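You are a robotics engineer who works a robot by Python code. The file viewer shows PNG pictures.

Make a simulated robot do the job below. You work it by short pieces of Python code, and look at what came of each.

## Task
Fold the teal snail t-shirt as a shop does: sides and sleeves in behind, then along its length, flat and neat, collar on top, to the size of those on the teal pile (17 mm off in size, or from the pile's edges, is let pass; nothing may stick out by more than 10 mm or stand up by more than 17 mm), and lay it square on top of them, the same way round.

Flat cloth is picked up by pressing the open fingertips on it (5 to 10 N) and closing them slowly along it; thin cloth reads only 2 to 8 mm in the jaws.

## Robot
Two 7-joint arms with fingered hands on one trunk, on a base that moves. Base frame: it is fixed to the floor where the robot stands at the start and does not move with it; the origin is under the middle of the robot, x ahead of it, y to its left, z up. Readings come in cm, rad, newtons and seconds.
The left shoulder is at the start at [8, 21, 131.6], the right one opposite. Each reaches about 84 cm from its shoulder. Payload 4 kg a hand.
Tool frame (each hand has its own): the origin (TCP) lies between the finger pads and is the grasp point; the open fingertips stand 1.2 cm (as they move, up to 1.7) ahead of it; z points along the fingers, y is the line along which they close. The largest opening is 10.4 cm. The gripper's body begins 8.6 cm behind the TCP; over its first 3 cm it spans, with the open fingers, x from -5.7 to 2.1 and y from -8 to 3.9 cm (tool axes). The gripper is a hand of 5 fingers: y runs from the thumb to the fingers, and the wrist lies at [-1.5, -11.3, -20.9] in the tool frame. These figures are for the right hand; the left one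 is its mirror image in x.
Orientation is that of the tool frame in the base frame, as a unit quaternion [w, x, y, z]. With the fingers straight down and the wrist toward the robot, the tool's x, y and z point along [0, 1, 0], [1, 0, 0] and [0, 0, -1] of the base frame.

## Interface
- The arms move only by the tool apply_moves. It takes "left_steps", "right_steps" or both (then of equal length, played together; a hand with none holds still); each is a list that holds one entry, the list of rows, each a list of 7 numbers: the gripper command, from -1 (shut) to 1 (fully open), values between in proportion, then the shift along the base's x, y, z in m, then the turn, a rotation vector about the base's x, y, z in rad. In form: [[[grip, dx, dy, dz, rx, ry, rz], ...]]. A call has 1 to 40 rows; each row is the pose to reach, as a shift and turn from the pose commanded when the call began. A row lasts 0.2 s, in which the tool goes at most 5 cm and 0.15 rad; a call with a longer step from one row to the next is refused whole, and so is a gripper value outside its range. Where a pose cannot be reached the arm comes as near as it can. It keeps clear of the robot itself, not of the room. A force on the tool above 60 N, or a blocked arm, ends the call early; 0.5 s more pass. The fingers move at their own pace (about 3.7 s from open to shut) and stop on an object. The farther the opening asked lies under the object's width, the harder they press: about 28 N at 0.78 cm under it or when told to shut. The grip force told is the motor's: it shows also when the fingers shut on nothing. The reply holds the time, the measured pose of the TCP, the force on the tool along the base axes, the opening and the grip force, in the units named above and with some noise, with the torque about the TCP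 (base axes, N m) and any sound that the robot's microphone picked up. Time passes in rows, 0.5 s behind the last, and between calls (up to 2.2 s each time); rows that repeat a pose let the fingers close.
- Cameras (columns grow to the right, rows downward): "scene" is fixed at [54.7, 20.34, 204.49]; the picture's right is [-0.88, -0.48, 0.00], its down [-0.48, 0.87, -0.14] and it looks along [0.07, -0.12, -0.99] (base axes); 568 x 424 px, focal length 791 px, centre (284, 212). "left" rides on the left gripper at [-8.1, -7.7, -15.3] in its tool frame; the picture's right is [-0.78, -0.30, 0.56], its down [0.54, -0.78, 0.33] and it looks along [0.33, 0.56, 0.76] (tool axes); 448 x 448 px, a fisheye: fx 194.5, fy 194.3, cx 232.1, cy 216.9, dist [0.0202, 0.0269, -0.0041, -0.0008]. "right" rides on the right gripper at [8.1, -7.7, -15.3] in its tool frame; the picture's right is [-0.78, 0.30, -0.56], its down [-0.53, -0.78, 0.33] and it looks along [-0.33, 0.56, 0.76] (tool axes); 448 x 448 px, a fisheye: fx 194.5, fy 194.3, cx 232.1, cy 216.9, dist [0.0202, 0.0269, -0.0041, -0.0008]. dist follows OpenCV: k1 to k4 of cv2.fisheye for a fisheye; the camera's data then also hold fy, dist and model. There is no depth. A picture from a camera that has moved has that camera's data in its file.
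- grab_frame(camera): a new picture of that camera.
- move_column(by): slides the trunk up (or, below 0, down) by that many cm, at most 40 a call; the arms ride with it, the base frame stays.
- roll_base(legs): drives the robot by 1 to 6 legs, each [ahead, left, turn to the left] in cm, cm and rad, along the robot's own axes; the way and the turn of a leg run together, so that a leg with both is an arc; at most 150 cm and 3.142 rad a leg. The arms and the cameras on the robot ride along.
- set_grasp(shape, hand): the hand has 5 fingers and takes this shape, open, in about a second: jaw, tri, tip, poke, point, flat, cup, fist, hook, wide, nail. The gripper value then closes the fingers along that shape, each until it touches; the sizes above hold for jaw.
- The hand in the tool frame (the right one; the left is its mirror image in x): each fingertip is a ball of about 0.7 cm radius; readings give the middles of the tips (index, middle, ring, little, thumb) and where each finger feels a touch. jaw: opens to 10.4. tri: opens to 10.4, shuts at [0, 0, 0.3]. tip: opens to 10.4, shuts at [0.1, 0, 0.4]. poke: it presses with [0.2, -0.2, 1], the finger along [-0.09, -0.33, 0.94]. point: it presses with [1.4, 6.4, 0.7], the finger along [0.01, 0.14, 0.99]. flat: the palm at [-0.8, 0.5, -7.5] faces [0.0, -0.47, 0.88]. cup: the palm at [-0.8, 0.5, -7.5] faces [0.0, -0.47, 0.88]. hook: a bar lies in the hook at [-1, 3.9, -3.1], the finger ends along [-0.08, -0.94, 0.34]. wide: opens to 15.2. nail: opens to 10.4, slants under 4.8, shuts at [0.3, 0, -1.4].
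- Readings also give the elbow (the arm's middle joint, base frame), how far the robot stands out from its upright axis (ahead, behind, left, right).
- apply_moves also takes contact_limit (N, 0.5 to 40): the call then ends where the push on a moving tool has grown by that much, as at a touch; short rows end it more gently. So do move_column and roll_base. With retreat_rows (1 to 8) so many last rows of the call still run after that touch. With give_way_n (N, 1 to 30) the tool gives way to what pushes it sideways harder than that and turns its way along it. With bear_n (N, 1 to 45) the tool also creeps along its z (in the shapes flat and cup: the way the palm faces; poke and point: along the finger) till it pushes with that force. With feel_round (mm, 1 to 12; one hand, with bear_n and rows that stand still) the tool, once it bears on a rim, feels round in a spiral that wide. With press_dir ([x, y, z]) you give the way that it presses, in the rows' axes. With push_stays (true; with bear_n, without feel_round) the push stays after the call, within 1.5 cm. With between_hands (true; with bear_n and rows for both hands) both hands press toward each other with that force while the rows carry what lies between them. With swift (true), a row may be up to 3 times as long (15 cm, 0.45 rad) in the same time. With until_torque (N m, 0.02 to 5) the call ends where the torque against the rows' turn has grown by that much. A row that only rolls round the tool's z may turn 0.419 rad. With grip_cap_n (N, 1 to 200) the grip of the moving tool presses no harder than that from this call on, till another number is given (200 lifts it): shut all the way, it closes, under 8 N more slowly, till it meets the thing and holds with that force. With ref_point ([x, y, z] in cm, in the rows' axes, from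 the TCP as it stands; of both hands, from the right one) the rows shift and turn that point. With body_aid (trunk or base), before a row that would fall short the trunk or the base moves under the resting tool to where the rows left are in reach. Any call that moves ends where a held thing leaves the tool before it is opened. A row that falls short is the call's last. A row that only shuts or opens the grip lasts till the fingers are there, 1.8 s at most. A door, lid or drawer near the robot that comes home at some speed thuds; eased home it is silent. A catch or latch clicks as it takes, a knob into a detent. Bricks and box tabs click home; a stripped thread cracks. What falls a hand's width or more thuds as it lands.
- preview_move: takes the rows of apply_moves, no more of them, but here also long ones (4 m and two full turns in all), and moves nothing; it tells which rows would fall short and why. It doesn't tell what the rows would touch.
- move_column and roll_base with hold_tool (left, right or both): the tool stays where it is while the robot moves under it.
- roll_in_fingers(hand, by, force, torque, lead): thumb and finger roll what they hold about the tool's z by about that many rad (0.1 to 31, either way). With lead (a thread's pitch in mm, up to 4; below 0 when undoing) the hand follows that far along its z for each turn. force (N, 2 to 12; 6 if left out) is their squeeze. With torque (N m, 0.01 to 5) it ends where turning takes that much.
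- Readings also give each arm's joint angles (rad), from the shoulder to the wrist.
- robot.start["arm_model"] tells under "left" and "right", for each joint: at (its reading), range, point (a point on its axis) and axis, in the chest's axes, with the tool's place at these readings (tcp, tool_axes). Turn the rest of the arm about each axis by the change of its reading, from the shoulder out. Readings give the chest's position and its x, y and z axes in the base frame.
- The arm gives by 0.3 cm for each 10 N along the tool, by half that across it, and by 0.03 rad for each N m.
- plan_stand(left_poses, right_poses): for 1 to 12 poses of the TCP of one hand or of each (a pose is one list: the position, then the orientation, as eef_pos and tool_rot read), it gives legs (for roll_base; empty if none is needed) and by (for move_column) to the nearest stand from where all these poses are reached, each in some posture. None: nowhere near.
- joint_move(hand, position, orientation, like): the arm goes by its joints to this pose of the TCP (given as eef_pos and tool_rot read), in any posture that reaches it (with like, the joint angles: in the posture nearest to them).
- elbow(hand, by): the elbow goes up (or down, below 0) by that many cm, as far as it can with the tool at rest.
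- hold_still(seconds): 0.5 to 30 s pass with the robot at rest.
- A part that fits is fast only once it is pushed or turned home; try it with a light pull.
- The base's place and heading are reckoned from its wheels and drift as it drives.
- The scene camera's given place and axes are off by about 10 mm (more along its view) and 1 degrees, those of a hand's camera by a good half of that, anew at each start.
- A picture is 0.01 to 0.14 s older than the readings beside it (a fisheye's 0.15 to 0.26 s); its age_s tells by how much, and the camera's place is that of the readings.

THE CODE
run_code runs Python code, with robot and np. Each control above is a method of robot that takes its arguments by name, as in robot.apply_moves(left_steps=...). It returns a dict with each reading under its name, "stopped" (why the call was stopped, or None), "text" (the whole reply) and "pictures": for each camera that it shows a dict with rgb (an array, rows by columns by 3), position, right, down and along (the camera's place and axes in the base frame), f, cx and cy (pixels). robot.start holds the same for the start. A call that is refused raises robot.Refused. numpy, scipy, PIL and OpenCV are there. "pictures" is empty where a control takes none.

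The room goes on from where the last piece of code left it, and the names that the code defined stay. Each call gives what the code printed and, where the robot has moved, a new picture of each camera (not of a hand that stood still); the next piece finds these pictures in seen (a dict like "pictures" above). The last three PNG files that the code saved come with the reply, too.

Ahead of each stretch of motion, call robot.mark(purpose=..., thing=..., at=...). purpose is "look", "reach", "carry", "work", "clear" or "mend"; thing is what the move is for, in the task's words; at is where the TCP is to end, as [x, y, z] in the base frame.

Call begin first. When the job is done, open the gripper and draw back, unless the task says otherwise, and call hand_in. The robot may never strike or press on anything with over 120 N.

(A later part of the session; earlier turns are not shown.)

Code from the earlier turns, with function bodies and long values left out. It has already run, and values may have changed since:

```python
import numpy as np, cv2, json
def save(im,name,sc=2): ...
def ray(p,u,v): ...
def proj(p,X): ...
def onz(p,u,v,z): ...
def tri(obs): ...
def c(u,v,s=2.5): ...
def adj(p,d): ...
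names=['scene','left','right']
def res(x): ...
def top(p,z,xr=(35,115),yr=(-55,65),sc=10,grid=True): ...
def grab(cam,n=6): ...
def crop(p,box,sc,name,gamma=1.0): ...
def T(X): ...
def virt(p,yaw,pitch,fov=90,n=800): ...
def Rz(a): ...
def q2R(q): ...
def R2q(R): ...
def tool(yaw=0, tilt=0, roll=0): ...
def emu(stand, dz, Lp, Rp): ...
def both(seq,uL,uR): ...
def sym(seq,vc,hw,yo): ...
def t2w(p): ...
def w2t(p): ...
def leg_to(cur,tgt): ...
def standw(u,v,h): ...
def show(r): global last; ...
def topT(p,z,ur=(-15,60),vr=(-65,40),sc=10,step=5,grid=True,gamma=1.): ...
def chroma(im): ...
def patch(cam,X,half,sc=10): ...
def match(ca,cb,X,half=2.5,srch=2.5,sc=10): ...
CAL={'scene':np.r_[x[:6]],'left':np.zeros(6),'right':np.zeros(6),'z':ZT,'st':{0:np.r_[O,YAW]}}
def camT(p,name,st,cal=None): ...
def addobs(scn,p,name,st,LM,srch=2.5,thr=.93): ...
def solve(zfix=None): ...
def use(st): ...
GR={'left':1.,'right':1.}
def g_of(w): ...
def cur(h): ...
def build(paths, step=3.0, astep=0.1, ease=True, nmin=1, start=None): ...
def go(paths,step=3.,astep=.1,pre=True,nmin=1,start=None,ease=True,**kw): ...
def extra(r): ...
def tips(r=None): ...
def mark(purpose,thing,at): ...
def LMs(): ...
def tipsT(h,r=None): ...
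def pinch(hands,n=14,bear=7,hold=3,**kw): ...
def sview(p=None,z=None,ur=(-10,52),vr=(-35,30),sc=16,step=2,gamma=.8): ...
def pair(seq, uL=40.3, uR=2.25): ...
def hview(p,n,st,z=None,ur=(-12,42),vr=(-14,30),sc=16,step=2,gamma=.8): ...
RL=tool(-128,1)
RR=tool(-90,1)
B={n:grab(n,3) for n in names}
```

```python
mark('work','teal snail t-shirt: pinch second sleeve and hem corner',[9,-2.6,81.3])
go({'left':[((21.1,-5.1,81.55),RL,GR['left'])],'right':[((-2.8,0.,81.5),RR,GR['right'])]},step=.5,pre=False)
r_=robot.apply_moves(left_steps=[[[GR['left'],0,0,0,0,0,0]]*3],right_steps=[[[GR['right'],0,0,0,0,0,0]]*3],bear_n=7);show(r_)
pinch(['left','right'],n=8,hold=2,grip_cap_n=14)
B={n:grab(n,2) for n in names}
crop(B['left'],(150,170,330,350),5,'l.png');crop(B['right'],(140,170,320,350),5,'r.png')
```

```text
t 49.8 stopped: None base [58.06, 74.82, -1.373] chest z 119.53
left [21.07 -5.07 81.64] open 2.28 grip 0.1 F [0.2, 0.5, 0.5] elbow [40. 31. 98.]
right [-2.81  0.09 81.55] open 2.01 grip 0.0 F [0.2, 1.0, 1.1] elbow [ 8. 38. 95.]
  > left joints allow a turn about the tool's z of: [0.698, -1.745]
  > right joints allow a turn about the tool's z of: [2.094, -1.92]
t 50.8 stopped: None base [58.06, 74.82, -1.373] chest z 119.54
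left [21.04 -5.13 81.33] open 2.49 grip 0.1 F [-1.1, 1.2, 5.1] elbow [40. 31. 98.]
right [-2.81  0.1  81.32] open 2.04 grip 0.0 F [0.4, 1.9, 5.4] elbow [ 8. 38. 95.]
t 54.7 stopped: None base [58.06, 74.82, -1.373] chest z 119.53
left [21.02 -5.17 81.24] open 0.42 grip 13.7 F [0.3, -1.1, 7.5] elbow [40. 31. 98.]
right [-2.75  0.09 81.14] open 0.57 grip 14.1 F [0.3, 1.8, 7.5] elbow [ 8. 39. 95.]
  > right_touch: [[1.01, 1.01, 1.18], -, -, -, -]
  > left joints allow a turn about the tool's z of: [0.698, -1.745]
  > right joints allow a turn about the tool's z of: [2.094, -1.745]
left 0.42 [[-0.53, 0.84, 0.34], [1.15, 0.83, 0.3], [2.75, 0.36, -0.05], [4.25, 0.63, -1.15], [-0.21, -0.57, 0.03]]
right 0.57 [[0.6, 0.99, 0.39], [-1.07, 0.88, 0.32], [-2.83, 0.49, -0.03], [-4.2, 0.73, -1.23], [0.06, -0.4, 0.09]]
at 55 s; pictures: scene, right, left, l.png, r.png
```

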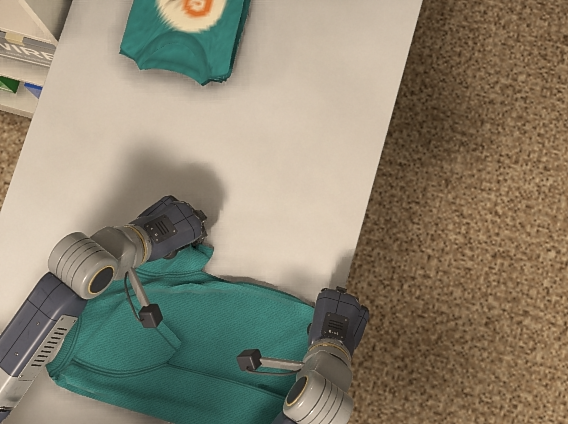

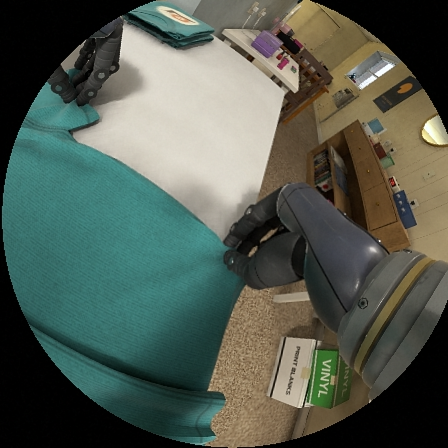

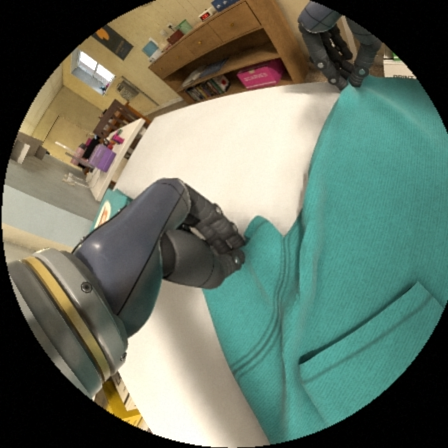

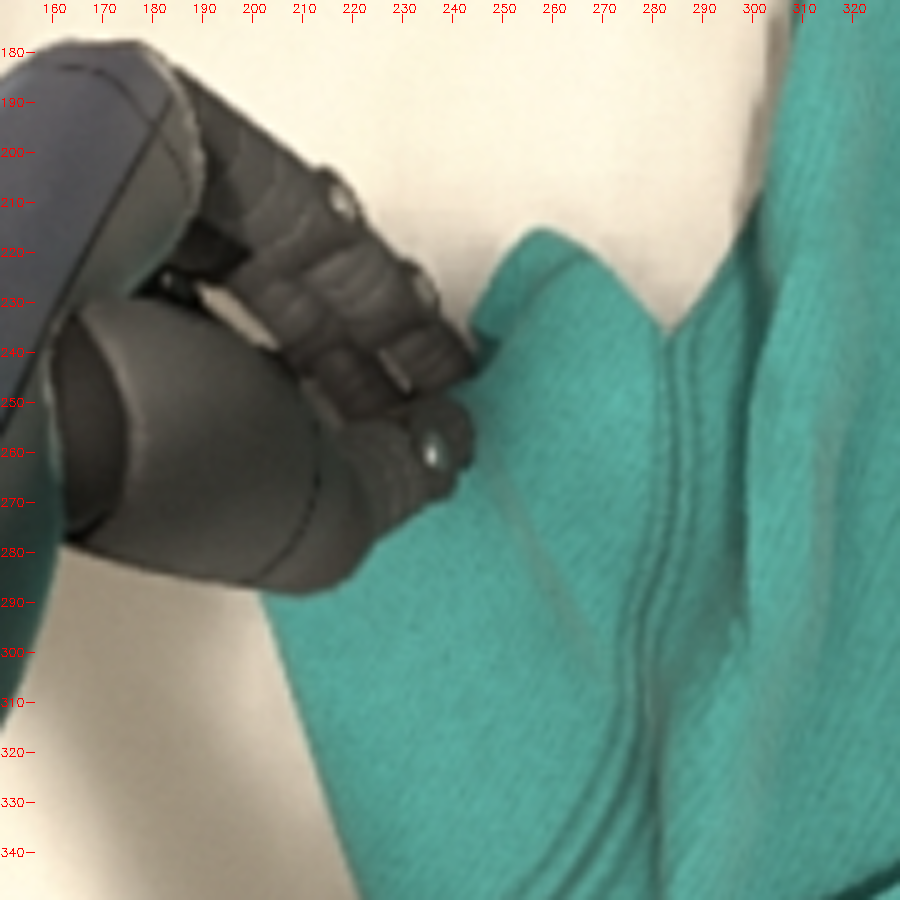

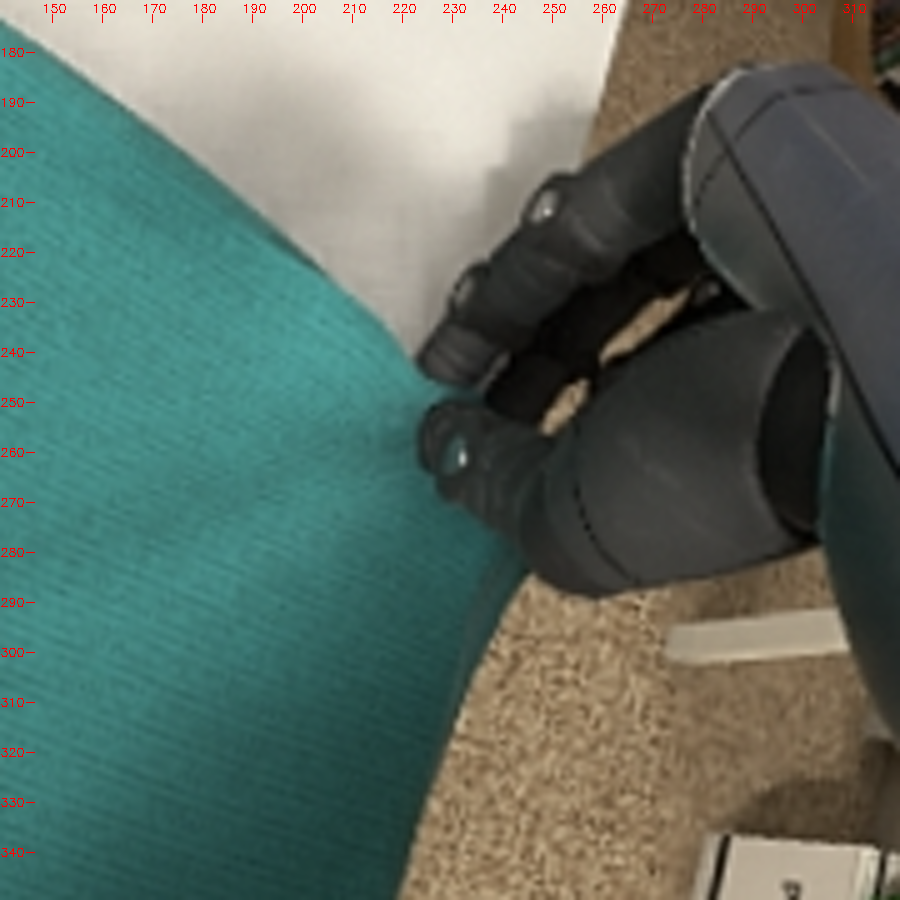

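```python
save(np.hstack([sview(B['scene'],CAL['z']+.3,(-12,42),(-14,30)),hview(B['right'],'right',2,CAL['z']+.3)]),'a.png',1)
```

```text
at 55 s; pictures: a.png
```

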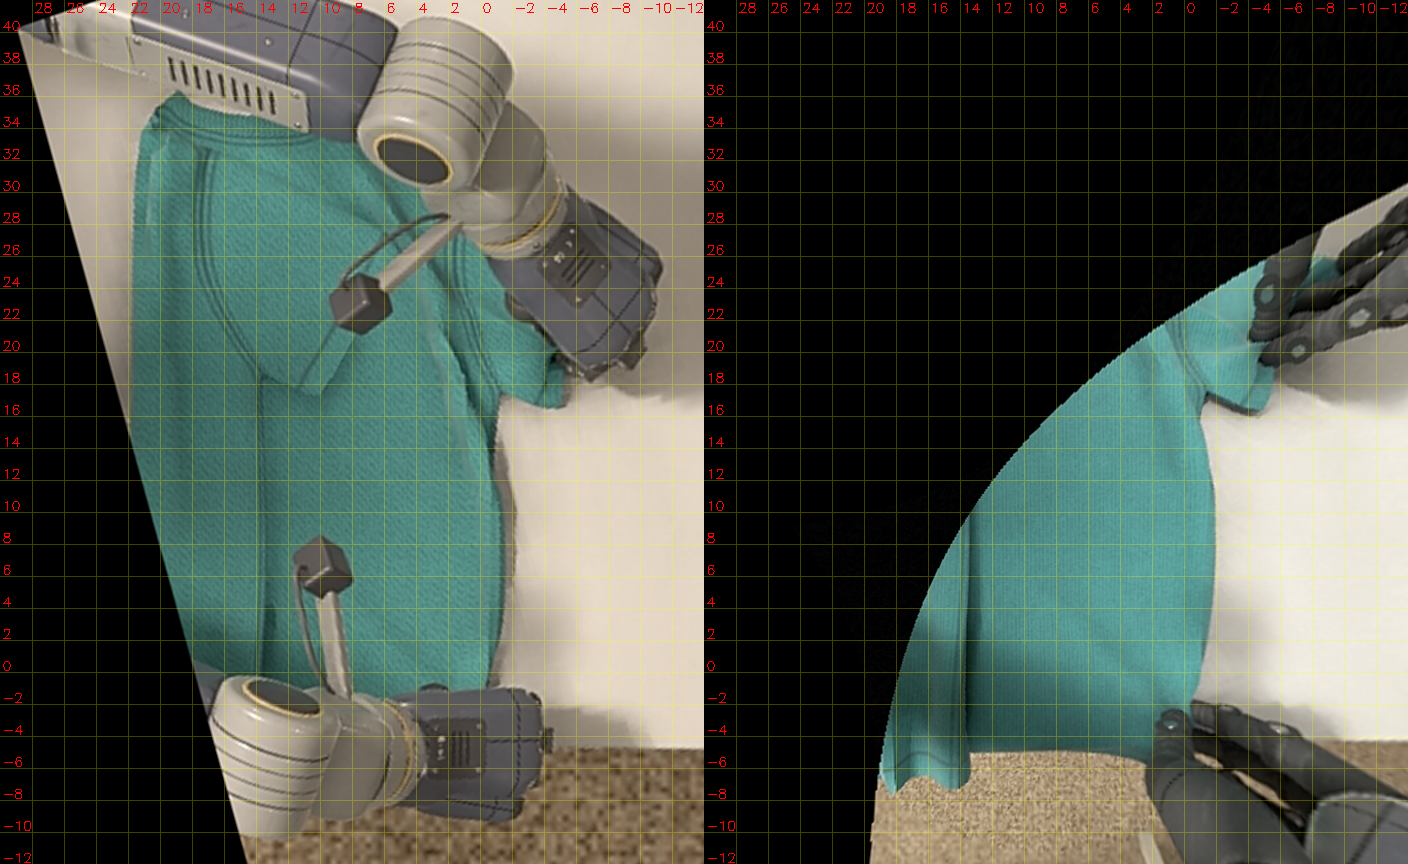

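```python
def arc2(ths,g=-1):
    L=[];R=[]
    for th in ths:
        f=th/180;t=np.radians(th)
        rl=9.1+1.3*min(1,th/70)
        L.append(((21.0+1.3*min(1,th/70),3.9-rl*np.cos(t),81.3+9.0*np.sin(t)+1.2*f),tool(-128+50*f,1+33*f),g))
        R.append(((-2.75-.2*f,3.6-3.55*np.cos(t),81.2+3.3*np.sin(t)+1.1*f),tool(-90+5*f,1+33*f),g))
    return {'left':L,'right':R}
mark('work','teal snail t-shirt: fold the second side and sleeve in',[10,11,82.5])
go(arc2([20,45,70,95,120,145]),step=1.2,astep=.06)
B={n:grab(n,2) for n in names}
save(sview(B['scene'],CAL['z']+.3,(-12,42),(-14,30)),'a.png',1);save(B['left']['rgb'],'l.png',2.4);save(B['right']['rgb'],'r.png',2.4)
```

```text
t 60.8 stopped: None base [58.06, 74.82, -1.373] chest z 119.53
left [22.34 12.49 86.97] open 0.12 grip 14.0 F [-1.3, -2.1, 1.0] elbow [40. 54. 90.]
right [-2.95  6.55 83.65] open 0.45 grip 13.6 F [-2.4, 1.0, 0.4] elbow [-5. 55. 90.]
  > left joints allow a turn about the tool's z of: [5.061, -3.316]
  > right joints allow a turn about the tool's z of: [0.0, 0.0]
at 61 s; pictures: scene, right, left, a.png, l.png, r.png
```

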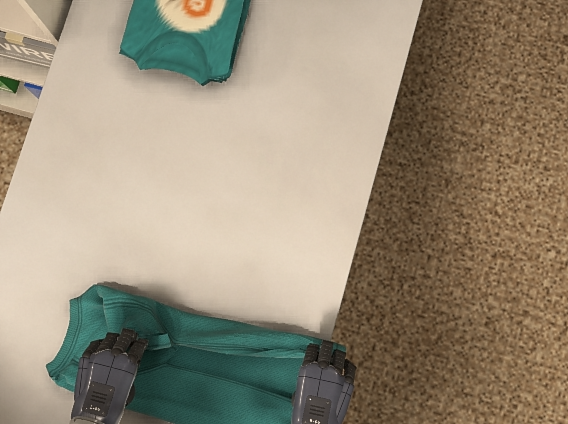

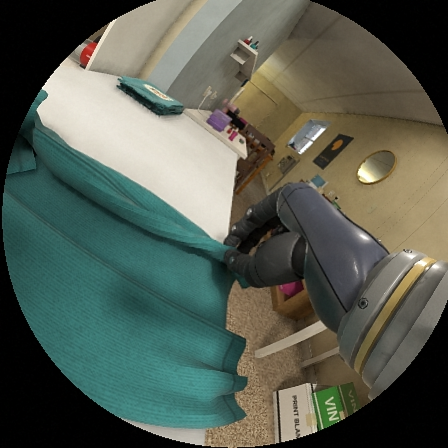

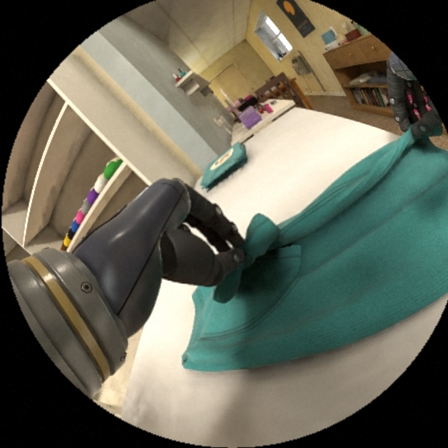

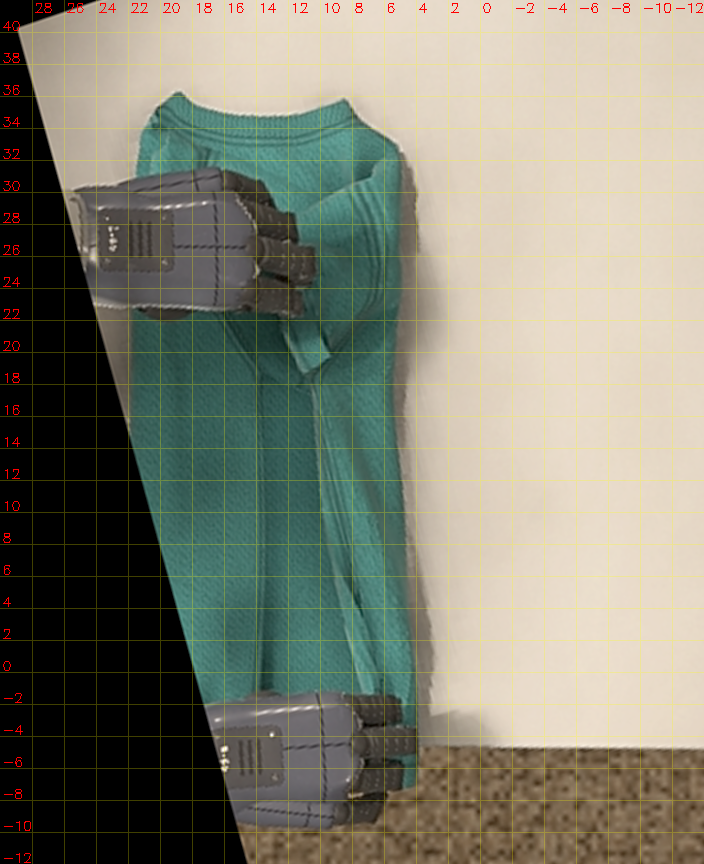

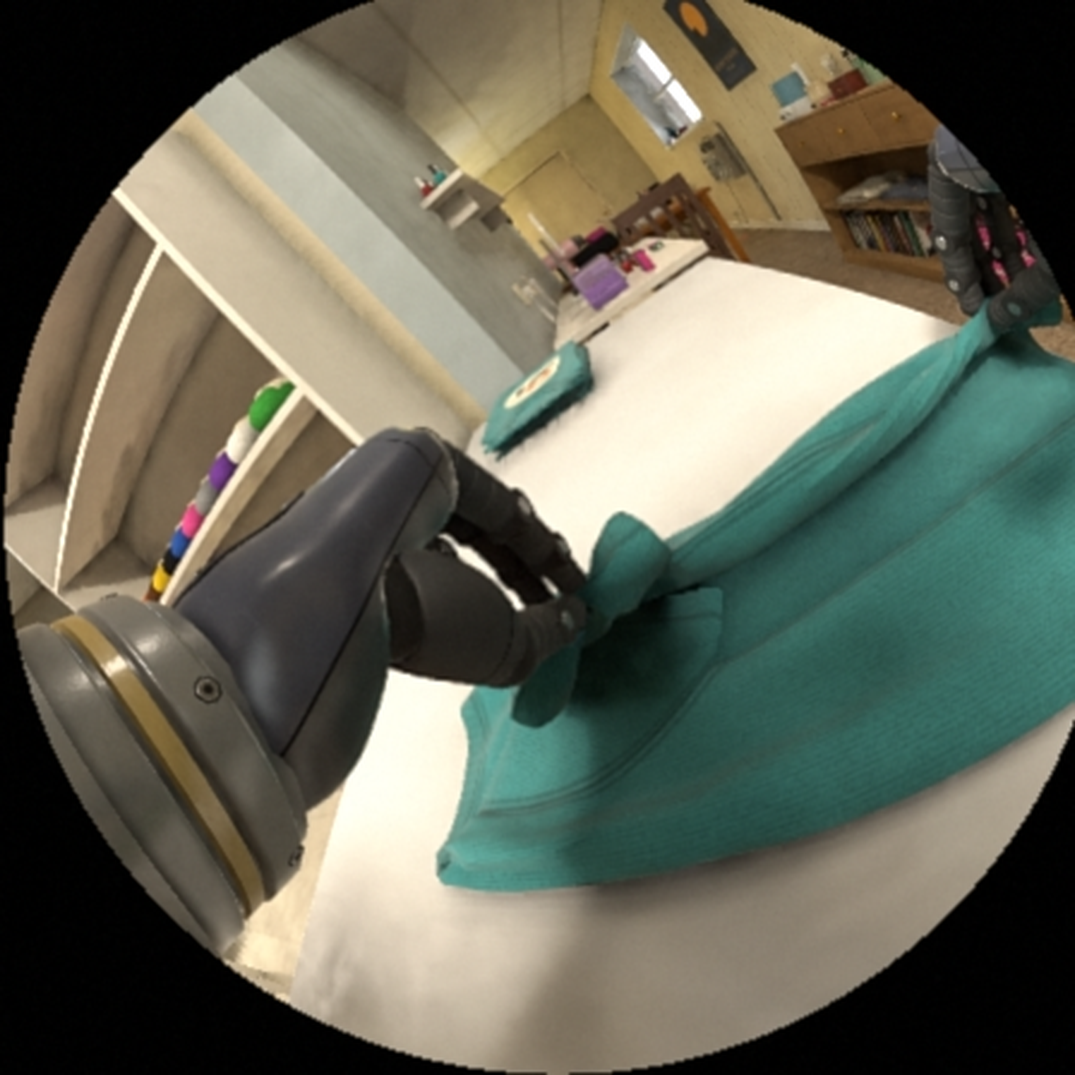

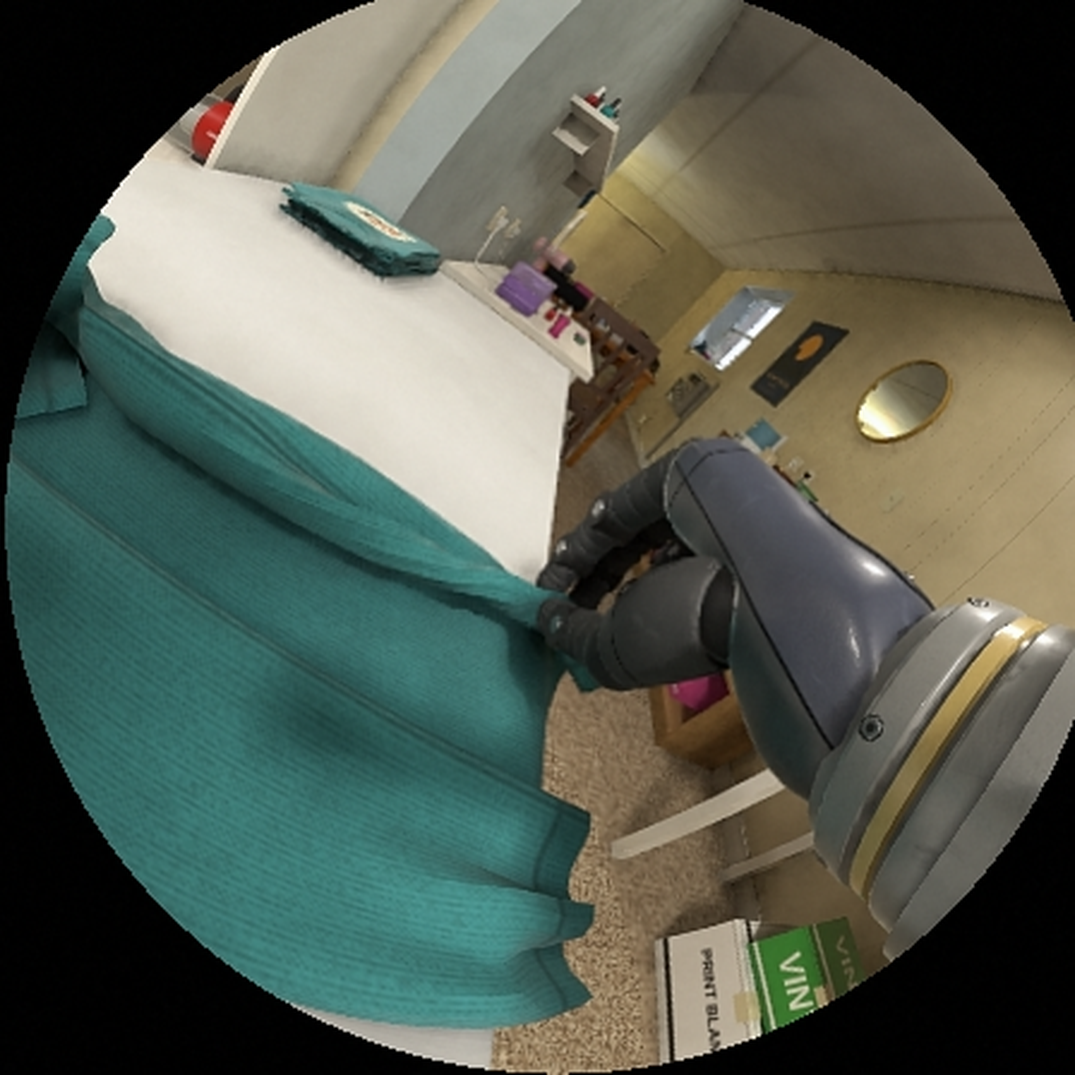

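```python
go({'left':[((22.3,12.9,83.0),tool(-80,34),-1)],'right':[((-2.95,7.5,82.4),tool(-85,33),-1)]},step=.8,astep=.05)
B={n:grab(n,2) for n in names}
save(sview(B['scene'],CAL['z']+.3,(-12,42),(-14,30)),'a.png',1);crop(B['left'],(150,100,448,400),3.5,'l.png');crop(B['right'],(0,100,300,440),3.2,'r.png',.8)
```

```text
t 62.4 stopped: None base [58.06, 74.82, -1.373] chest z 119.54
left [22.29 13.   82.97] open 0.12 grip 14.1 F [-1.3, -1.2, 1.0] elbow [41. 56. 90.]
right [-3.03  7.48 82.35] open 0.45 grip 14.0 F [-1.0, 1.3, 1.0] elbow [-9. 58. 91.]
  > left joints allow a turn about the tool's z of: [0.524, -2.967]
  > right joints allow a turn about the tool's z of: [5.061, -0.698]
at 62 s; pictures: scene, right, left, a.png, l.png, r.png
```

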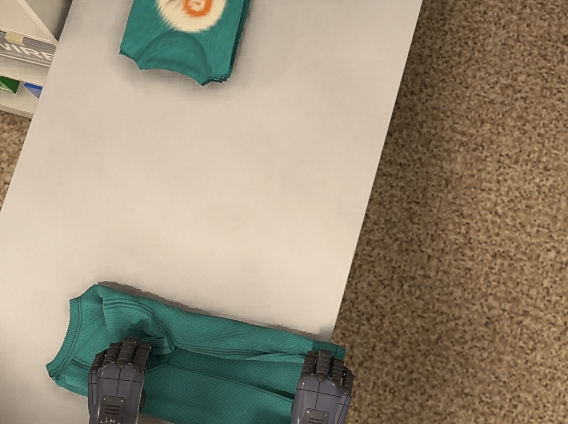

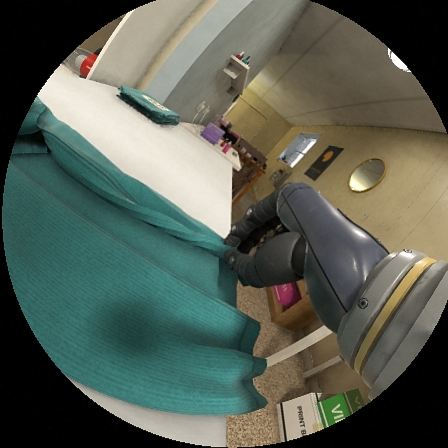

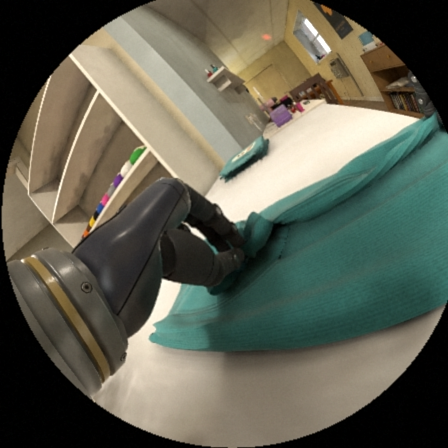

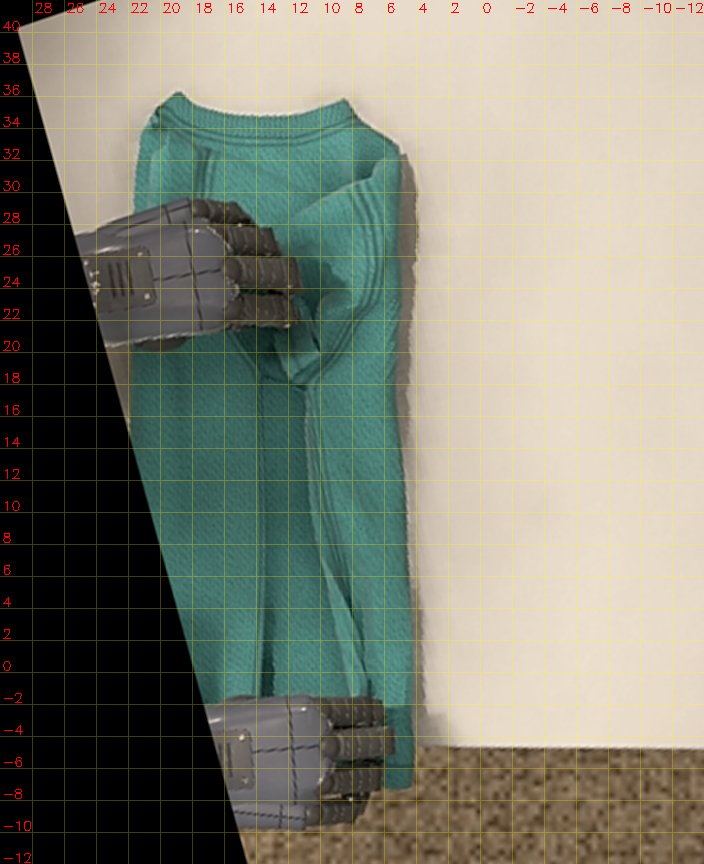

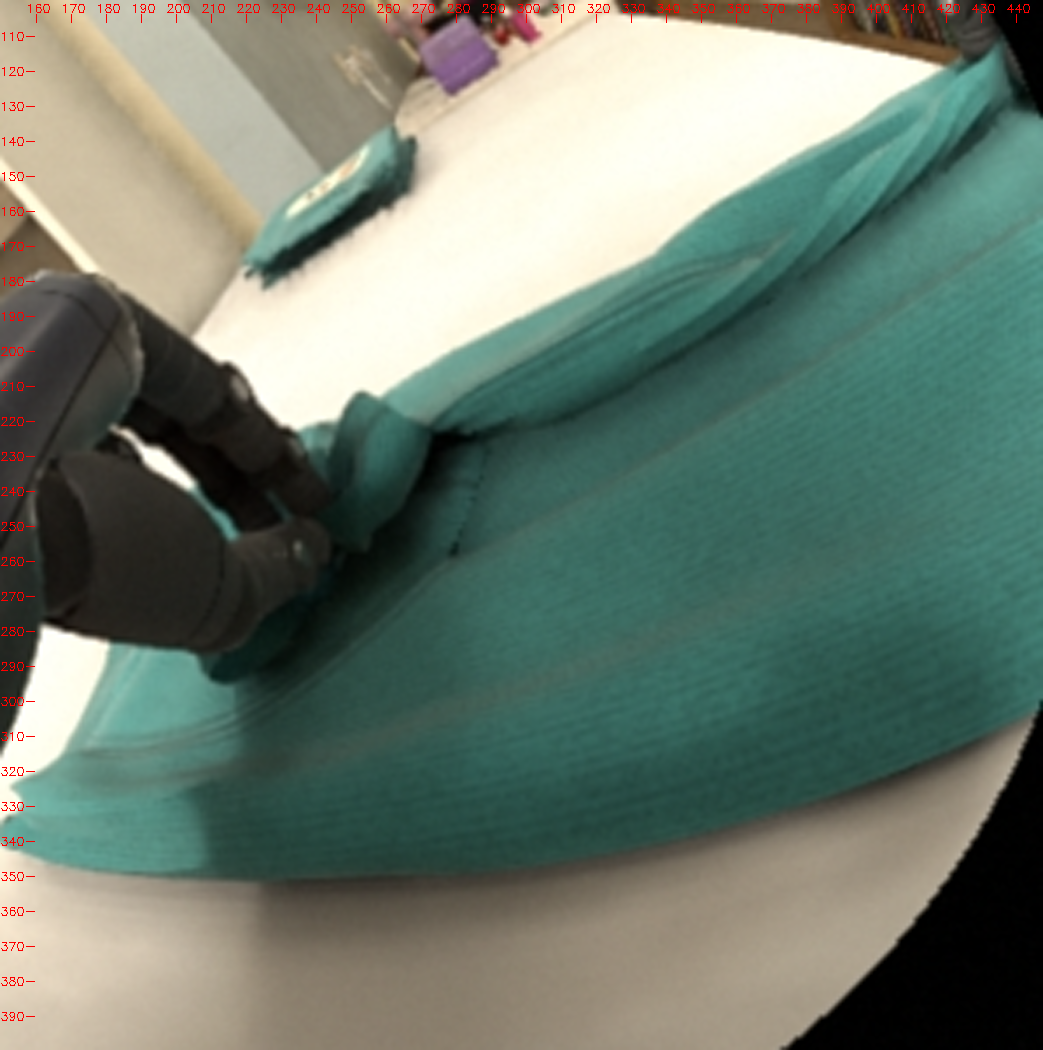

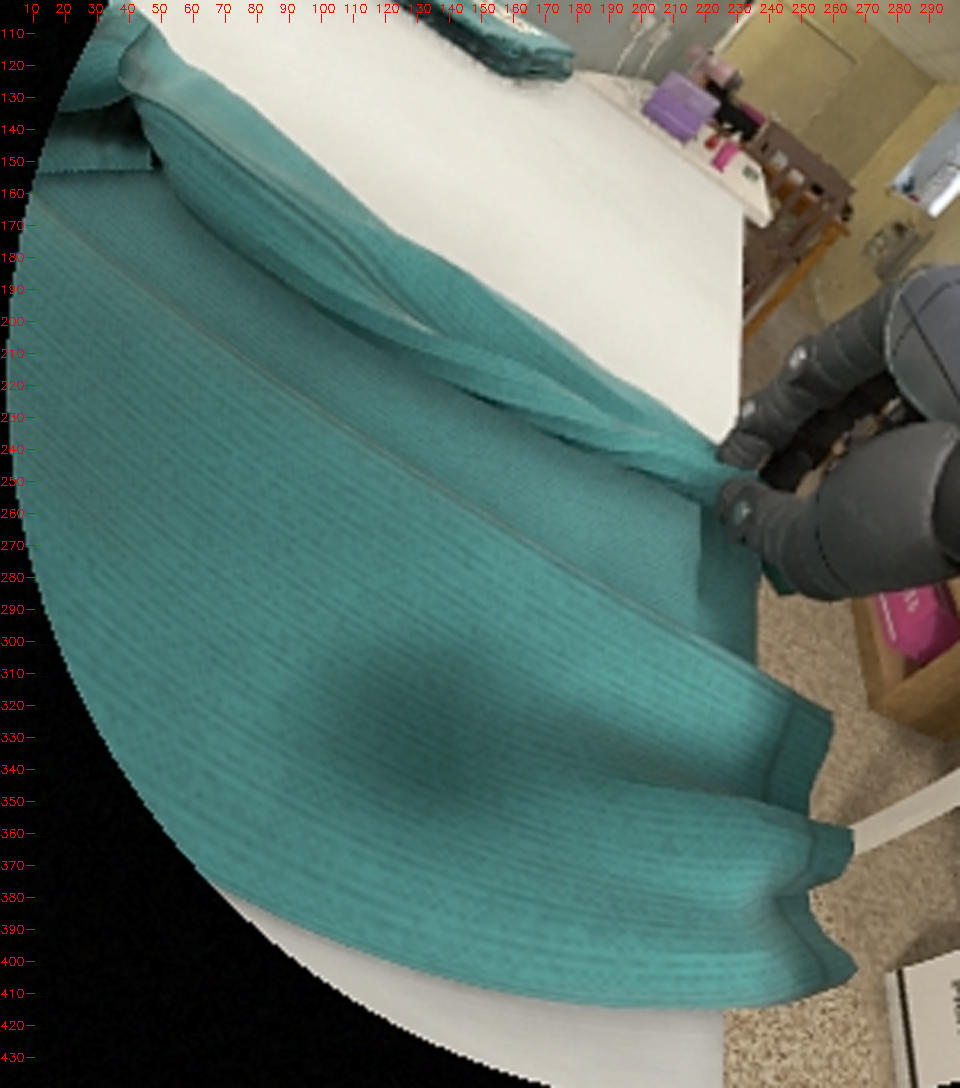

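```python
mark('clear','teal snail t-shirt, second side fold',[10,16,92])
go({'left':[((22.3,13.8,83.0),tool(-80,34),-1),((22.3,14.2,83.3),tool(-80,33),g_of(1.5)),((22.3,14.8,83.9),tool(-80,31),g_of(3.5))],
    'right':[((-2.95,7.7,82.4),tool(-85,33),-1),((-2.95,8.2,82.6),tool(-85,32),g_of(1.5)),((-2.95,8.9,83.3),tool(-85,30),g_of(3.5))]},nmin=10,ease=False)
go({'left':[((22.5,17,86.5),tool(-80,28),g_of(3.5)),((28,17,94),tool(-90,8),g_of(3.5))],
    'right':[((-2.95,11,86),tool(-85,27),g_of(3.5)),((-6,14,94),tool(-90,8),g_of(3.5))]},step=2)
B={n:grab(n,3) for n in names}
save(np.hstack([sview(B['scene'],CAL['z']+.5,(-12,42),(-4,30),20),hview(B['left'],'left',2,CAL['z']+.5,(-12,42),(-4,30),20)]),'a.png',1);save(B['left']['rgb'],'l.png',2.4);save(B['right']['rgb'],'r.png',2.4)
```

```text
t 64.8 stopped: None base [58.06, 74.82, -1.373] chest z 119.53
left [22.32 14.74 83.88] open 3.54 grip 0.1 F [-1.2, -2.3, -1.1] elbow [41. 56. 90.]
right [-2.94  8.91 83.37] open 3.45 grip 0.1 F [-1.3, 1.4, -0.5] elbow [-10.  59.  91.]
  > left joints allow a turn about the tool's z of: [5.411, -2.967]
  > right joints allow a turn about the tool's z of: [5.061, -1.222]
t 67.0 stopped: None base [58.06, 74.82, -1.373] chest z 119.59
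left [28.05 17.03 94.1 ] open 3.54 grip 0.1 F [-0.3, -2.7, -2.1] elbow [40. 48. 90.]
right [-6.   14.05 93.99] open 3.45 grip 0.0 F [0.5, 1.6, 0.0] elbow [ 5. 45. 92.]
  > left joints allow a turn about the tool's z of: [4.363, -0.698]
  > right joints allow a turn about the tool's z of: [3.84, -3.84]
at 67 s; pictures: scene, right, left, a.png, l.png, r.png
```

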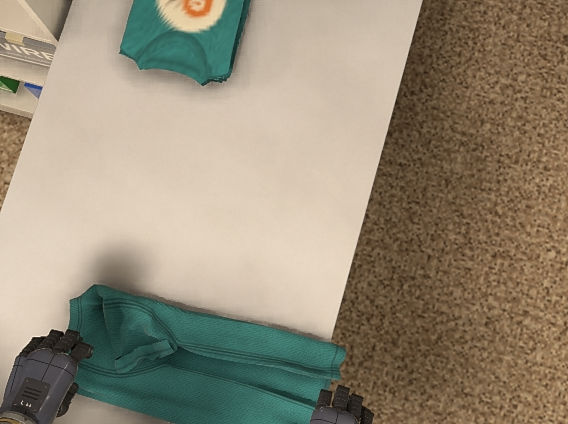

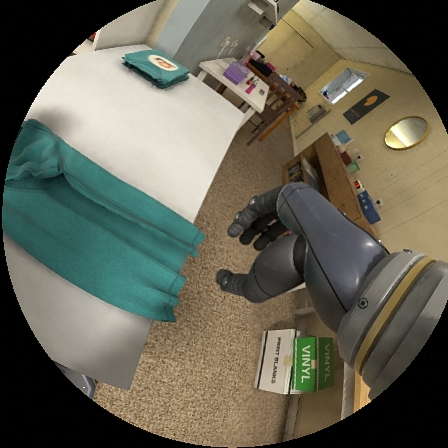

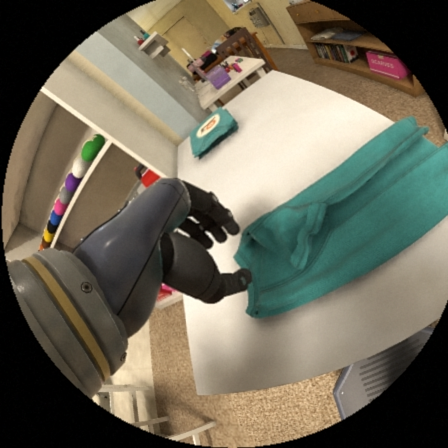

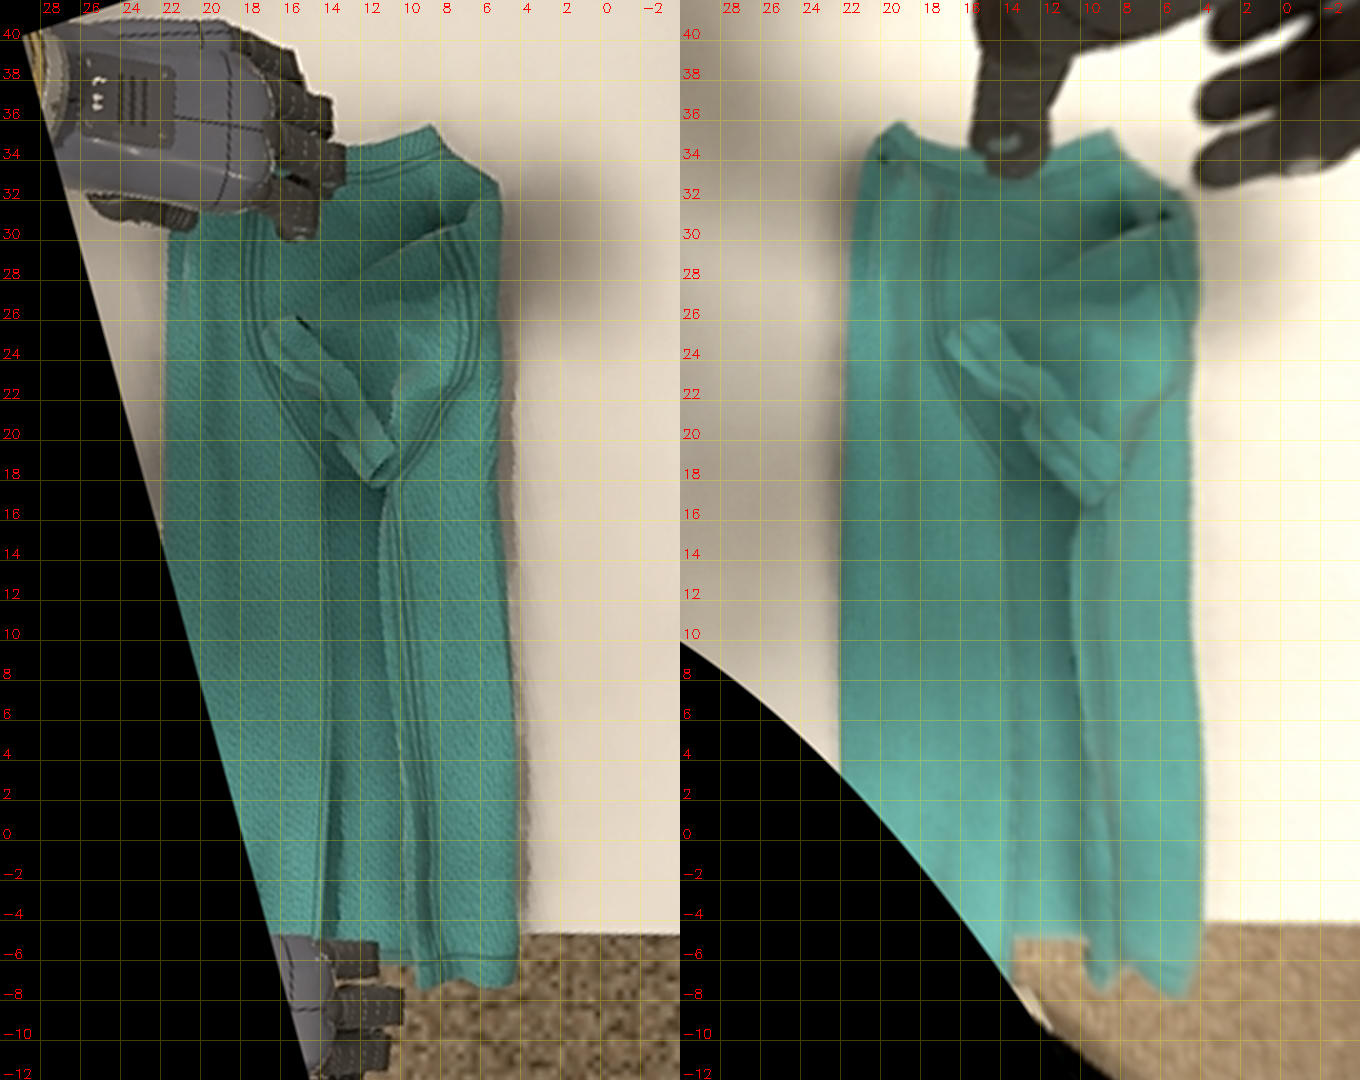

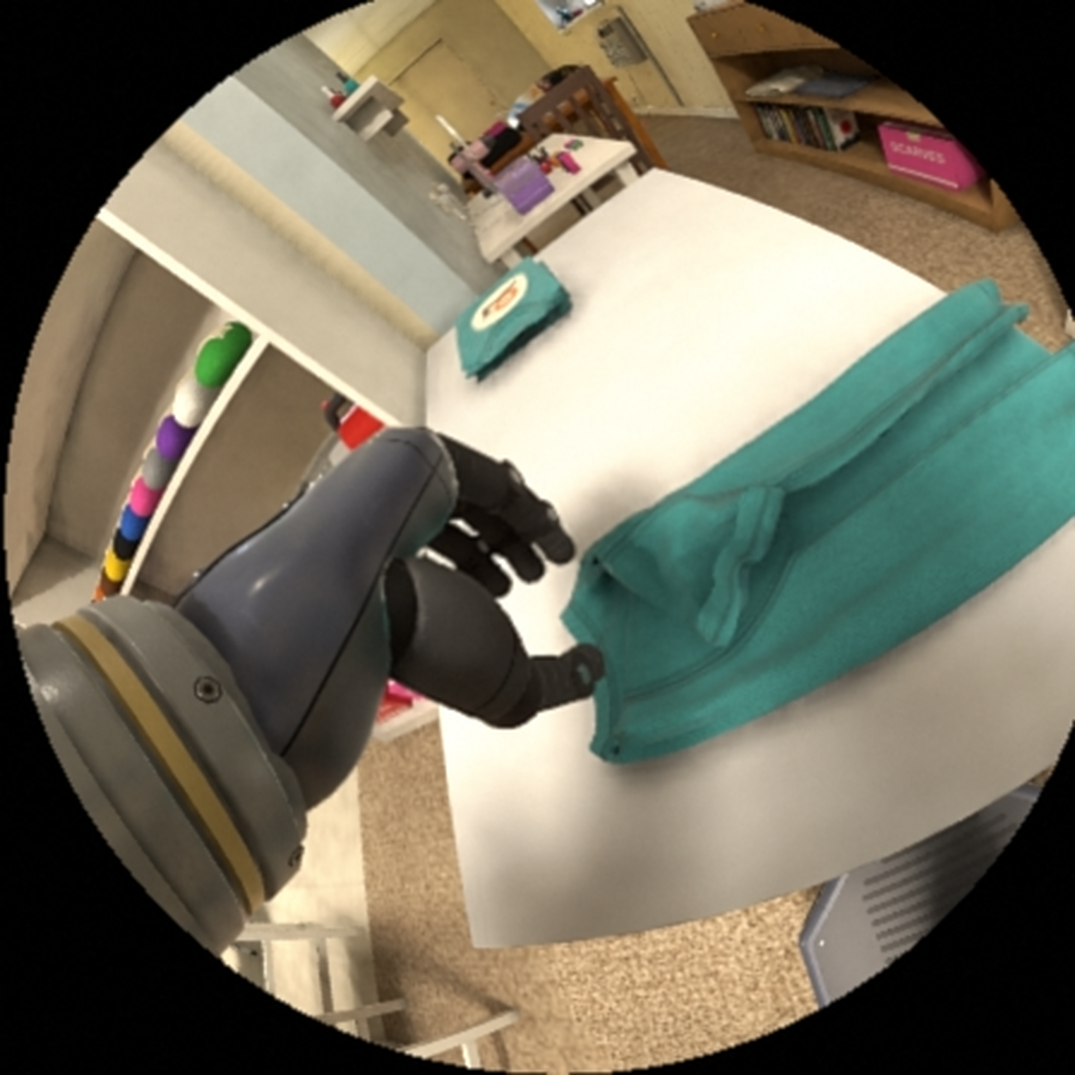

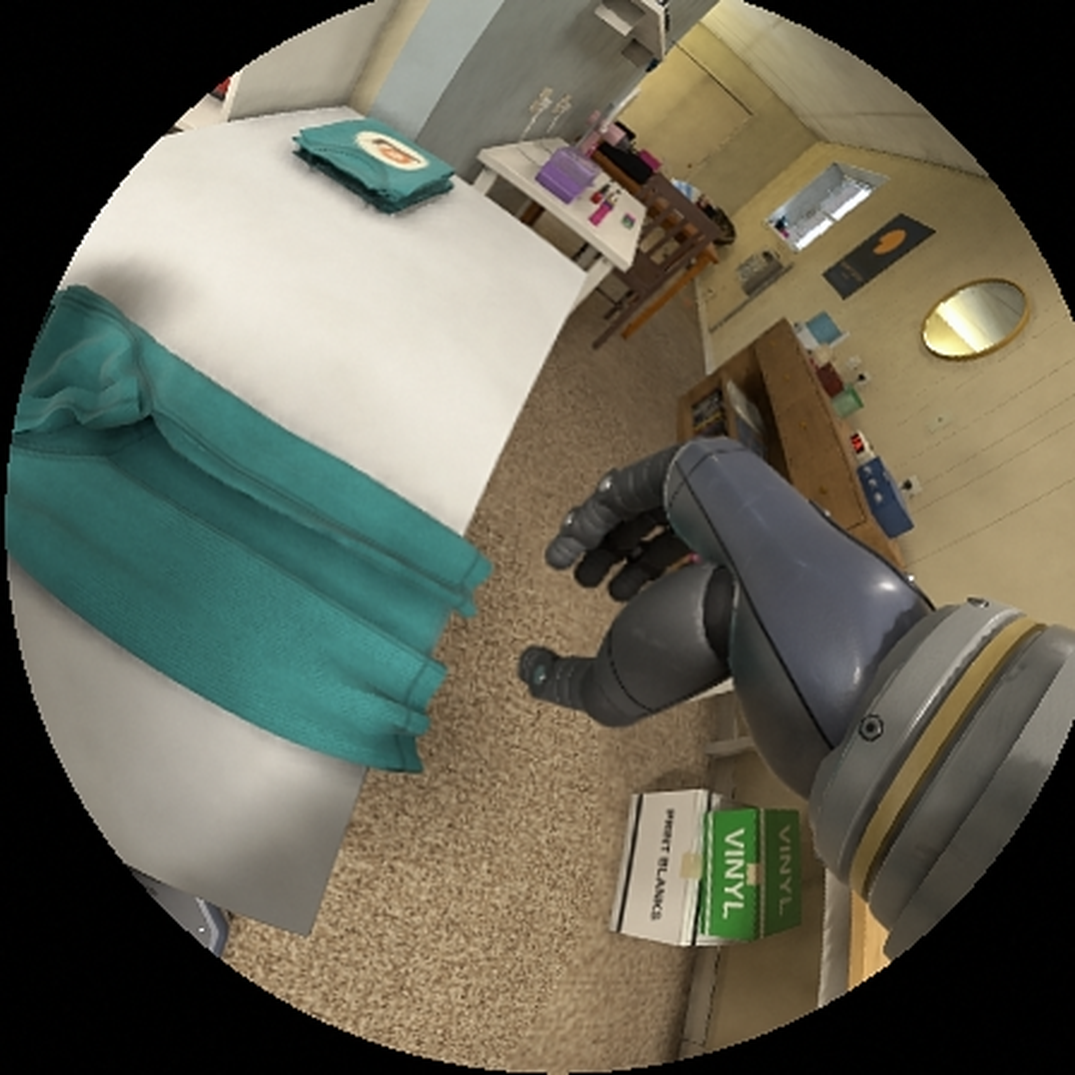

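```python
B={n:grab(n,8) for n in names}
def enh(im):
    g=im[...,1].astype(np.float32);lo,hi=np.percentile(g[(im[...,0].astype(int)+15<im[...,1])],[1,99.5])
    return np.clip((im.astype(np.float32)-lo*.8)/(hi-lo*.8)*255*np.array([1.6,1,1.05]),0,255).astype(np.uint8)
def crop2(p,box,sc,name):
    q=dict(p);x0,y0,x1,y1=box;im=p['rgb'].copy();im[y0:y1,x0:x1]=enh(im[y0:y1,x0:x1]);q['rgb']=im;crop(q,box,sc,name)
crop2(B['scene'],(85,275,215,390),9,'a.png');crop2(B['left'],(230,170,360,290),9,'b.png');crop2(B['right'],(0,110,130,220),9,'c.png')
```

```text
at 67 s; pictures: a.png, b.png, c.png
```

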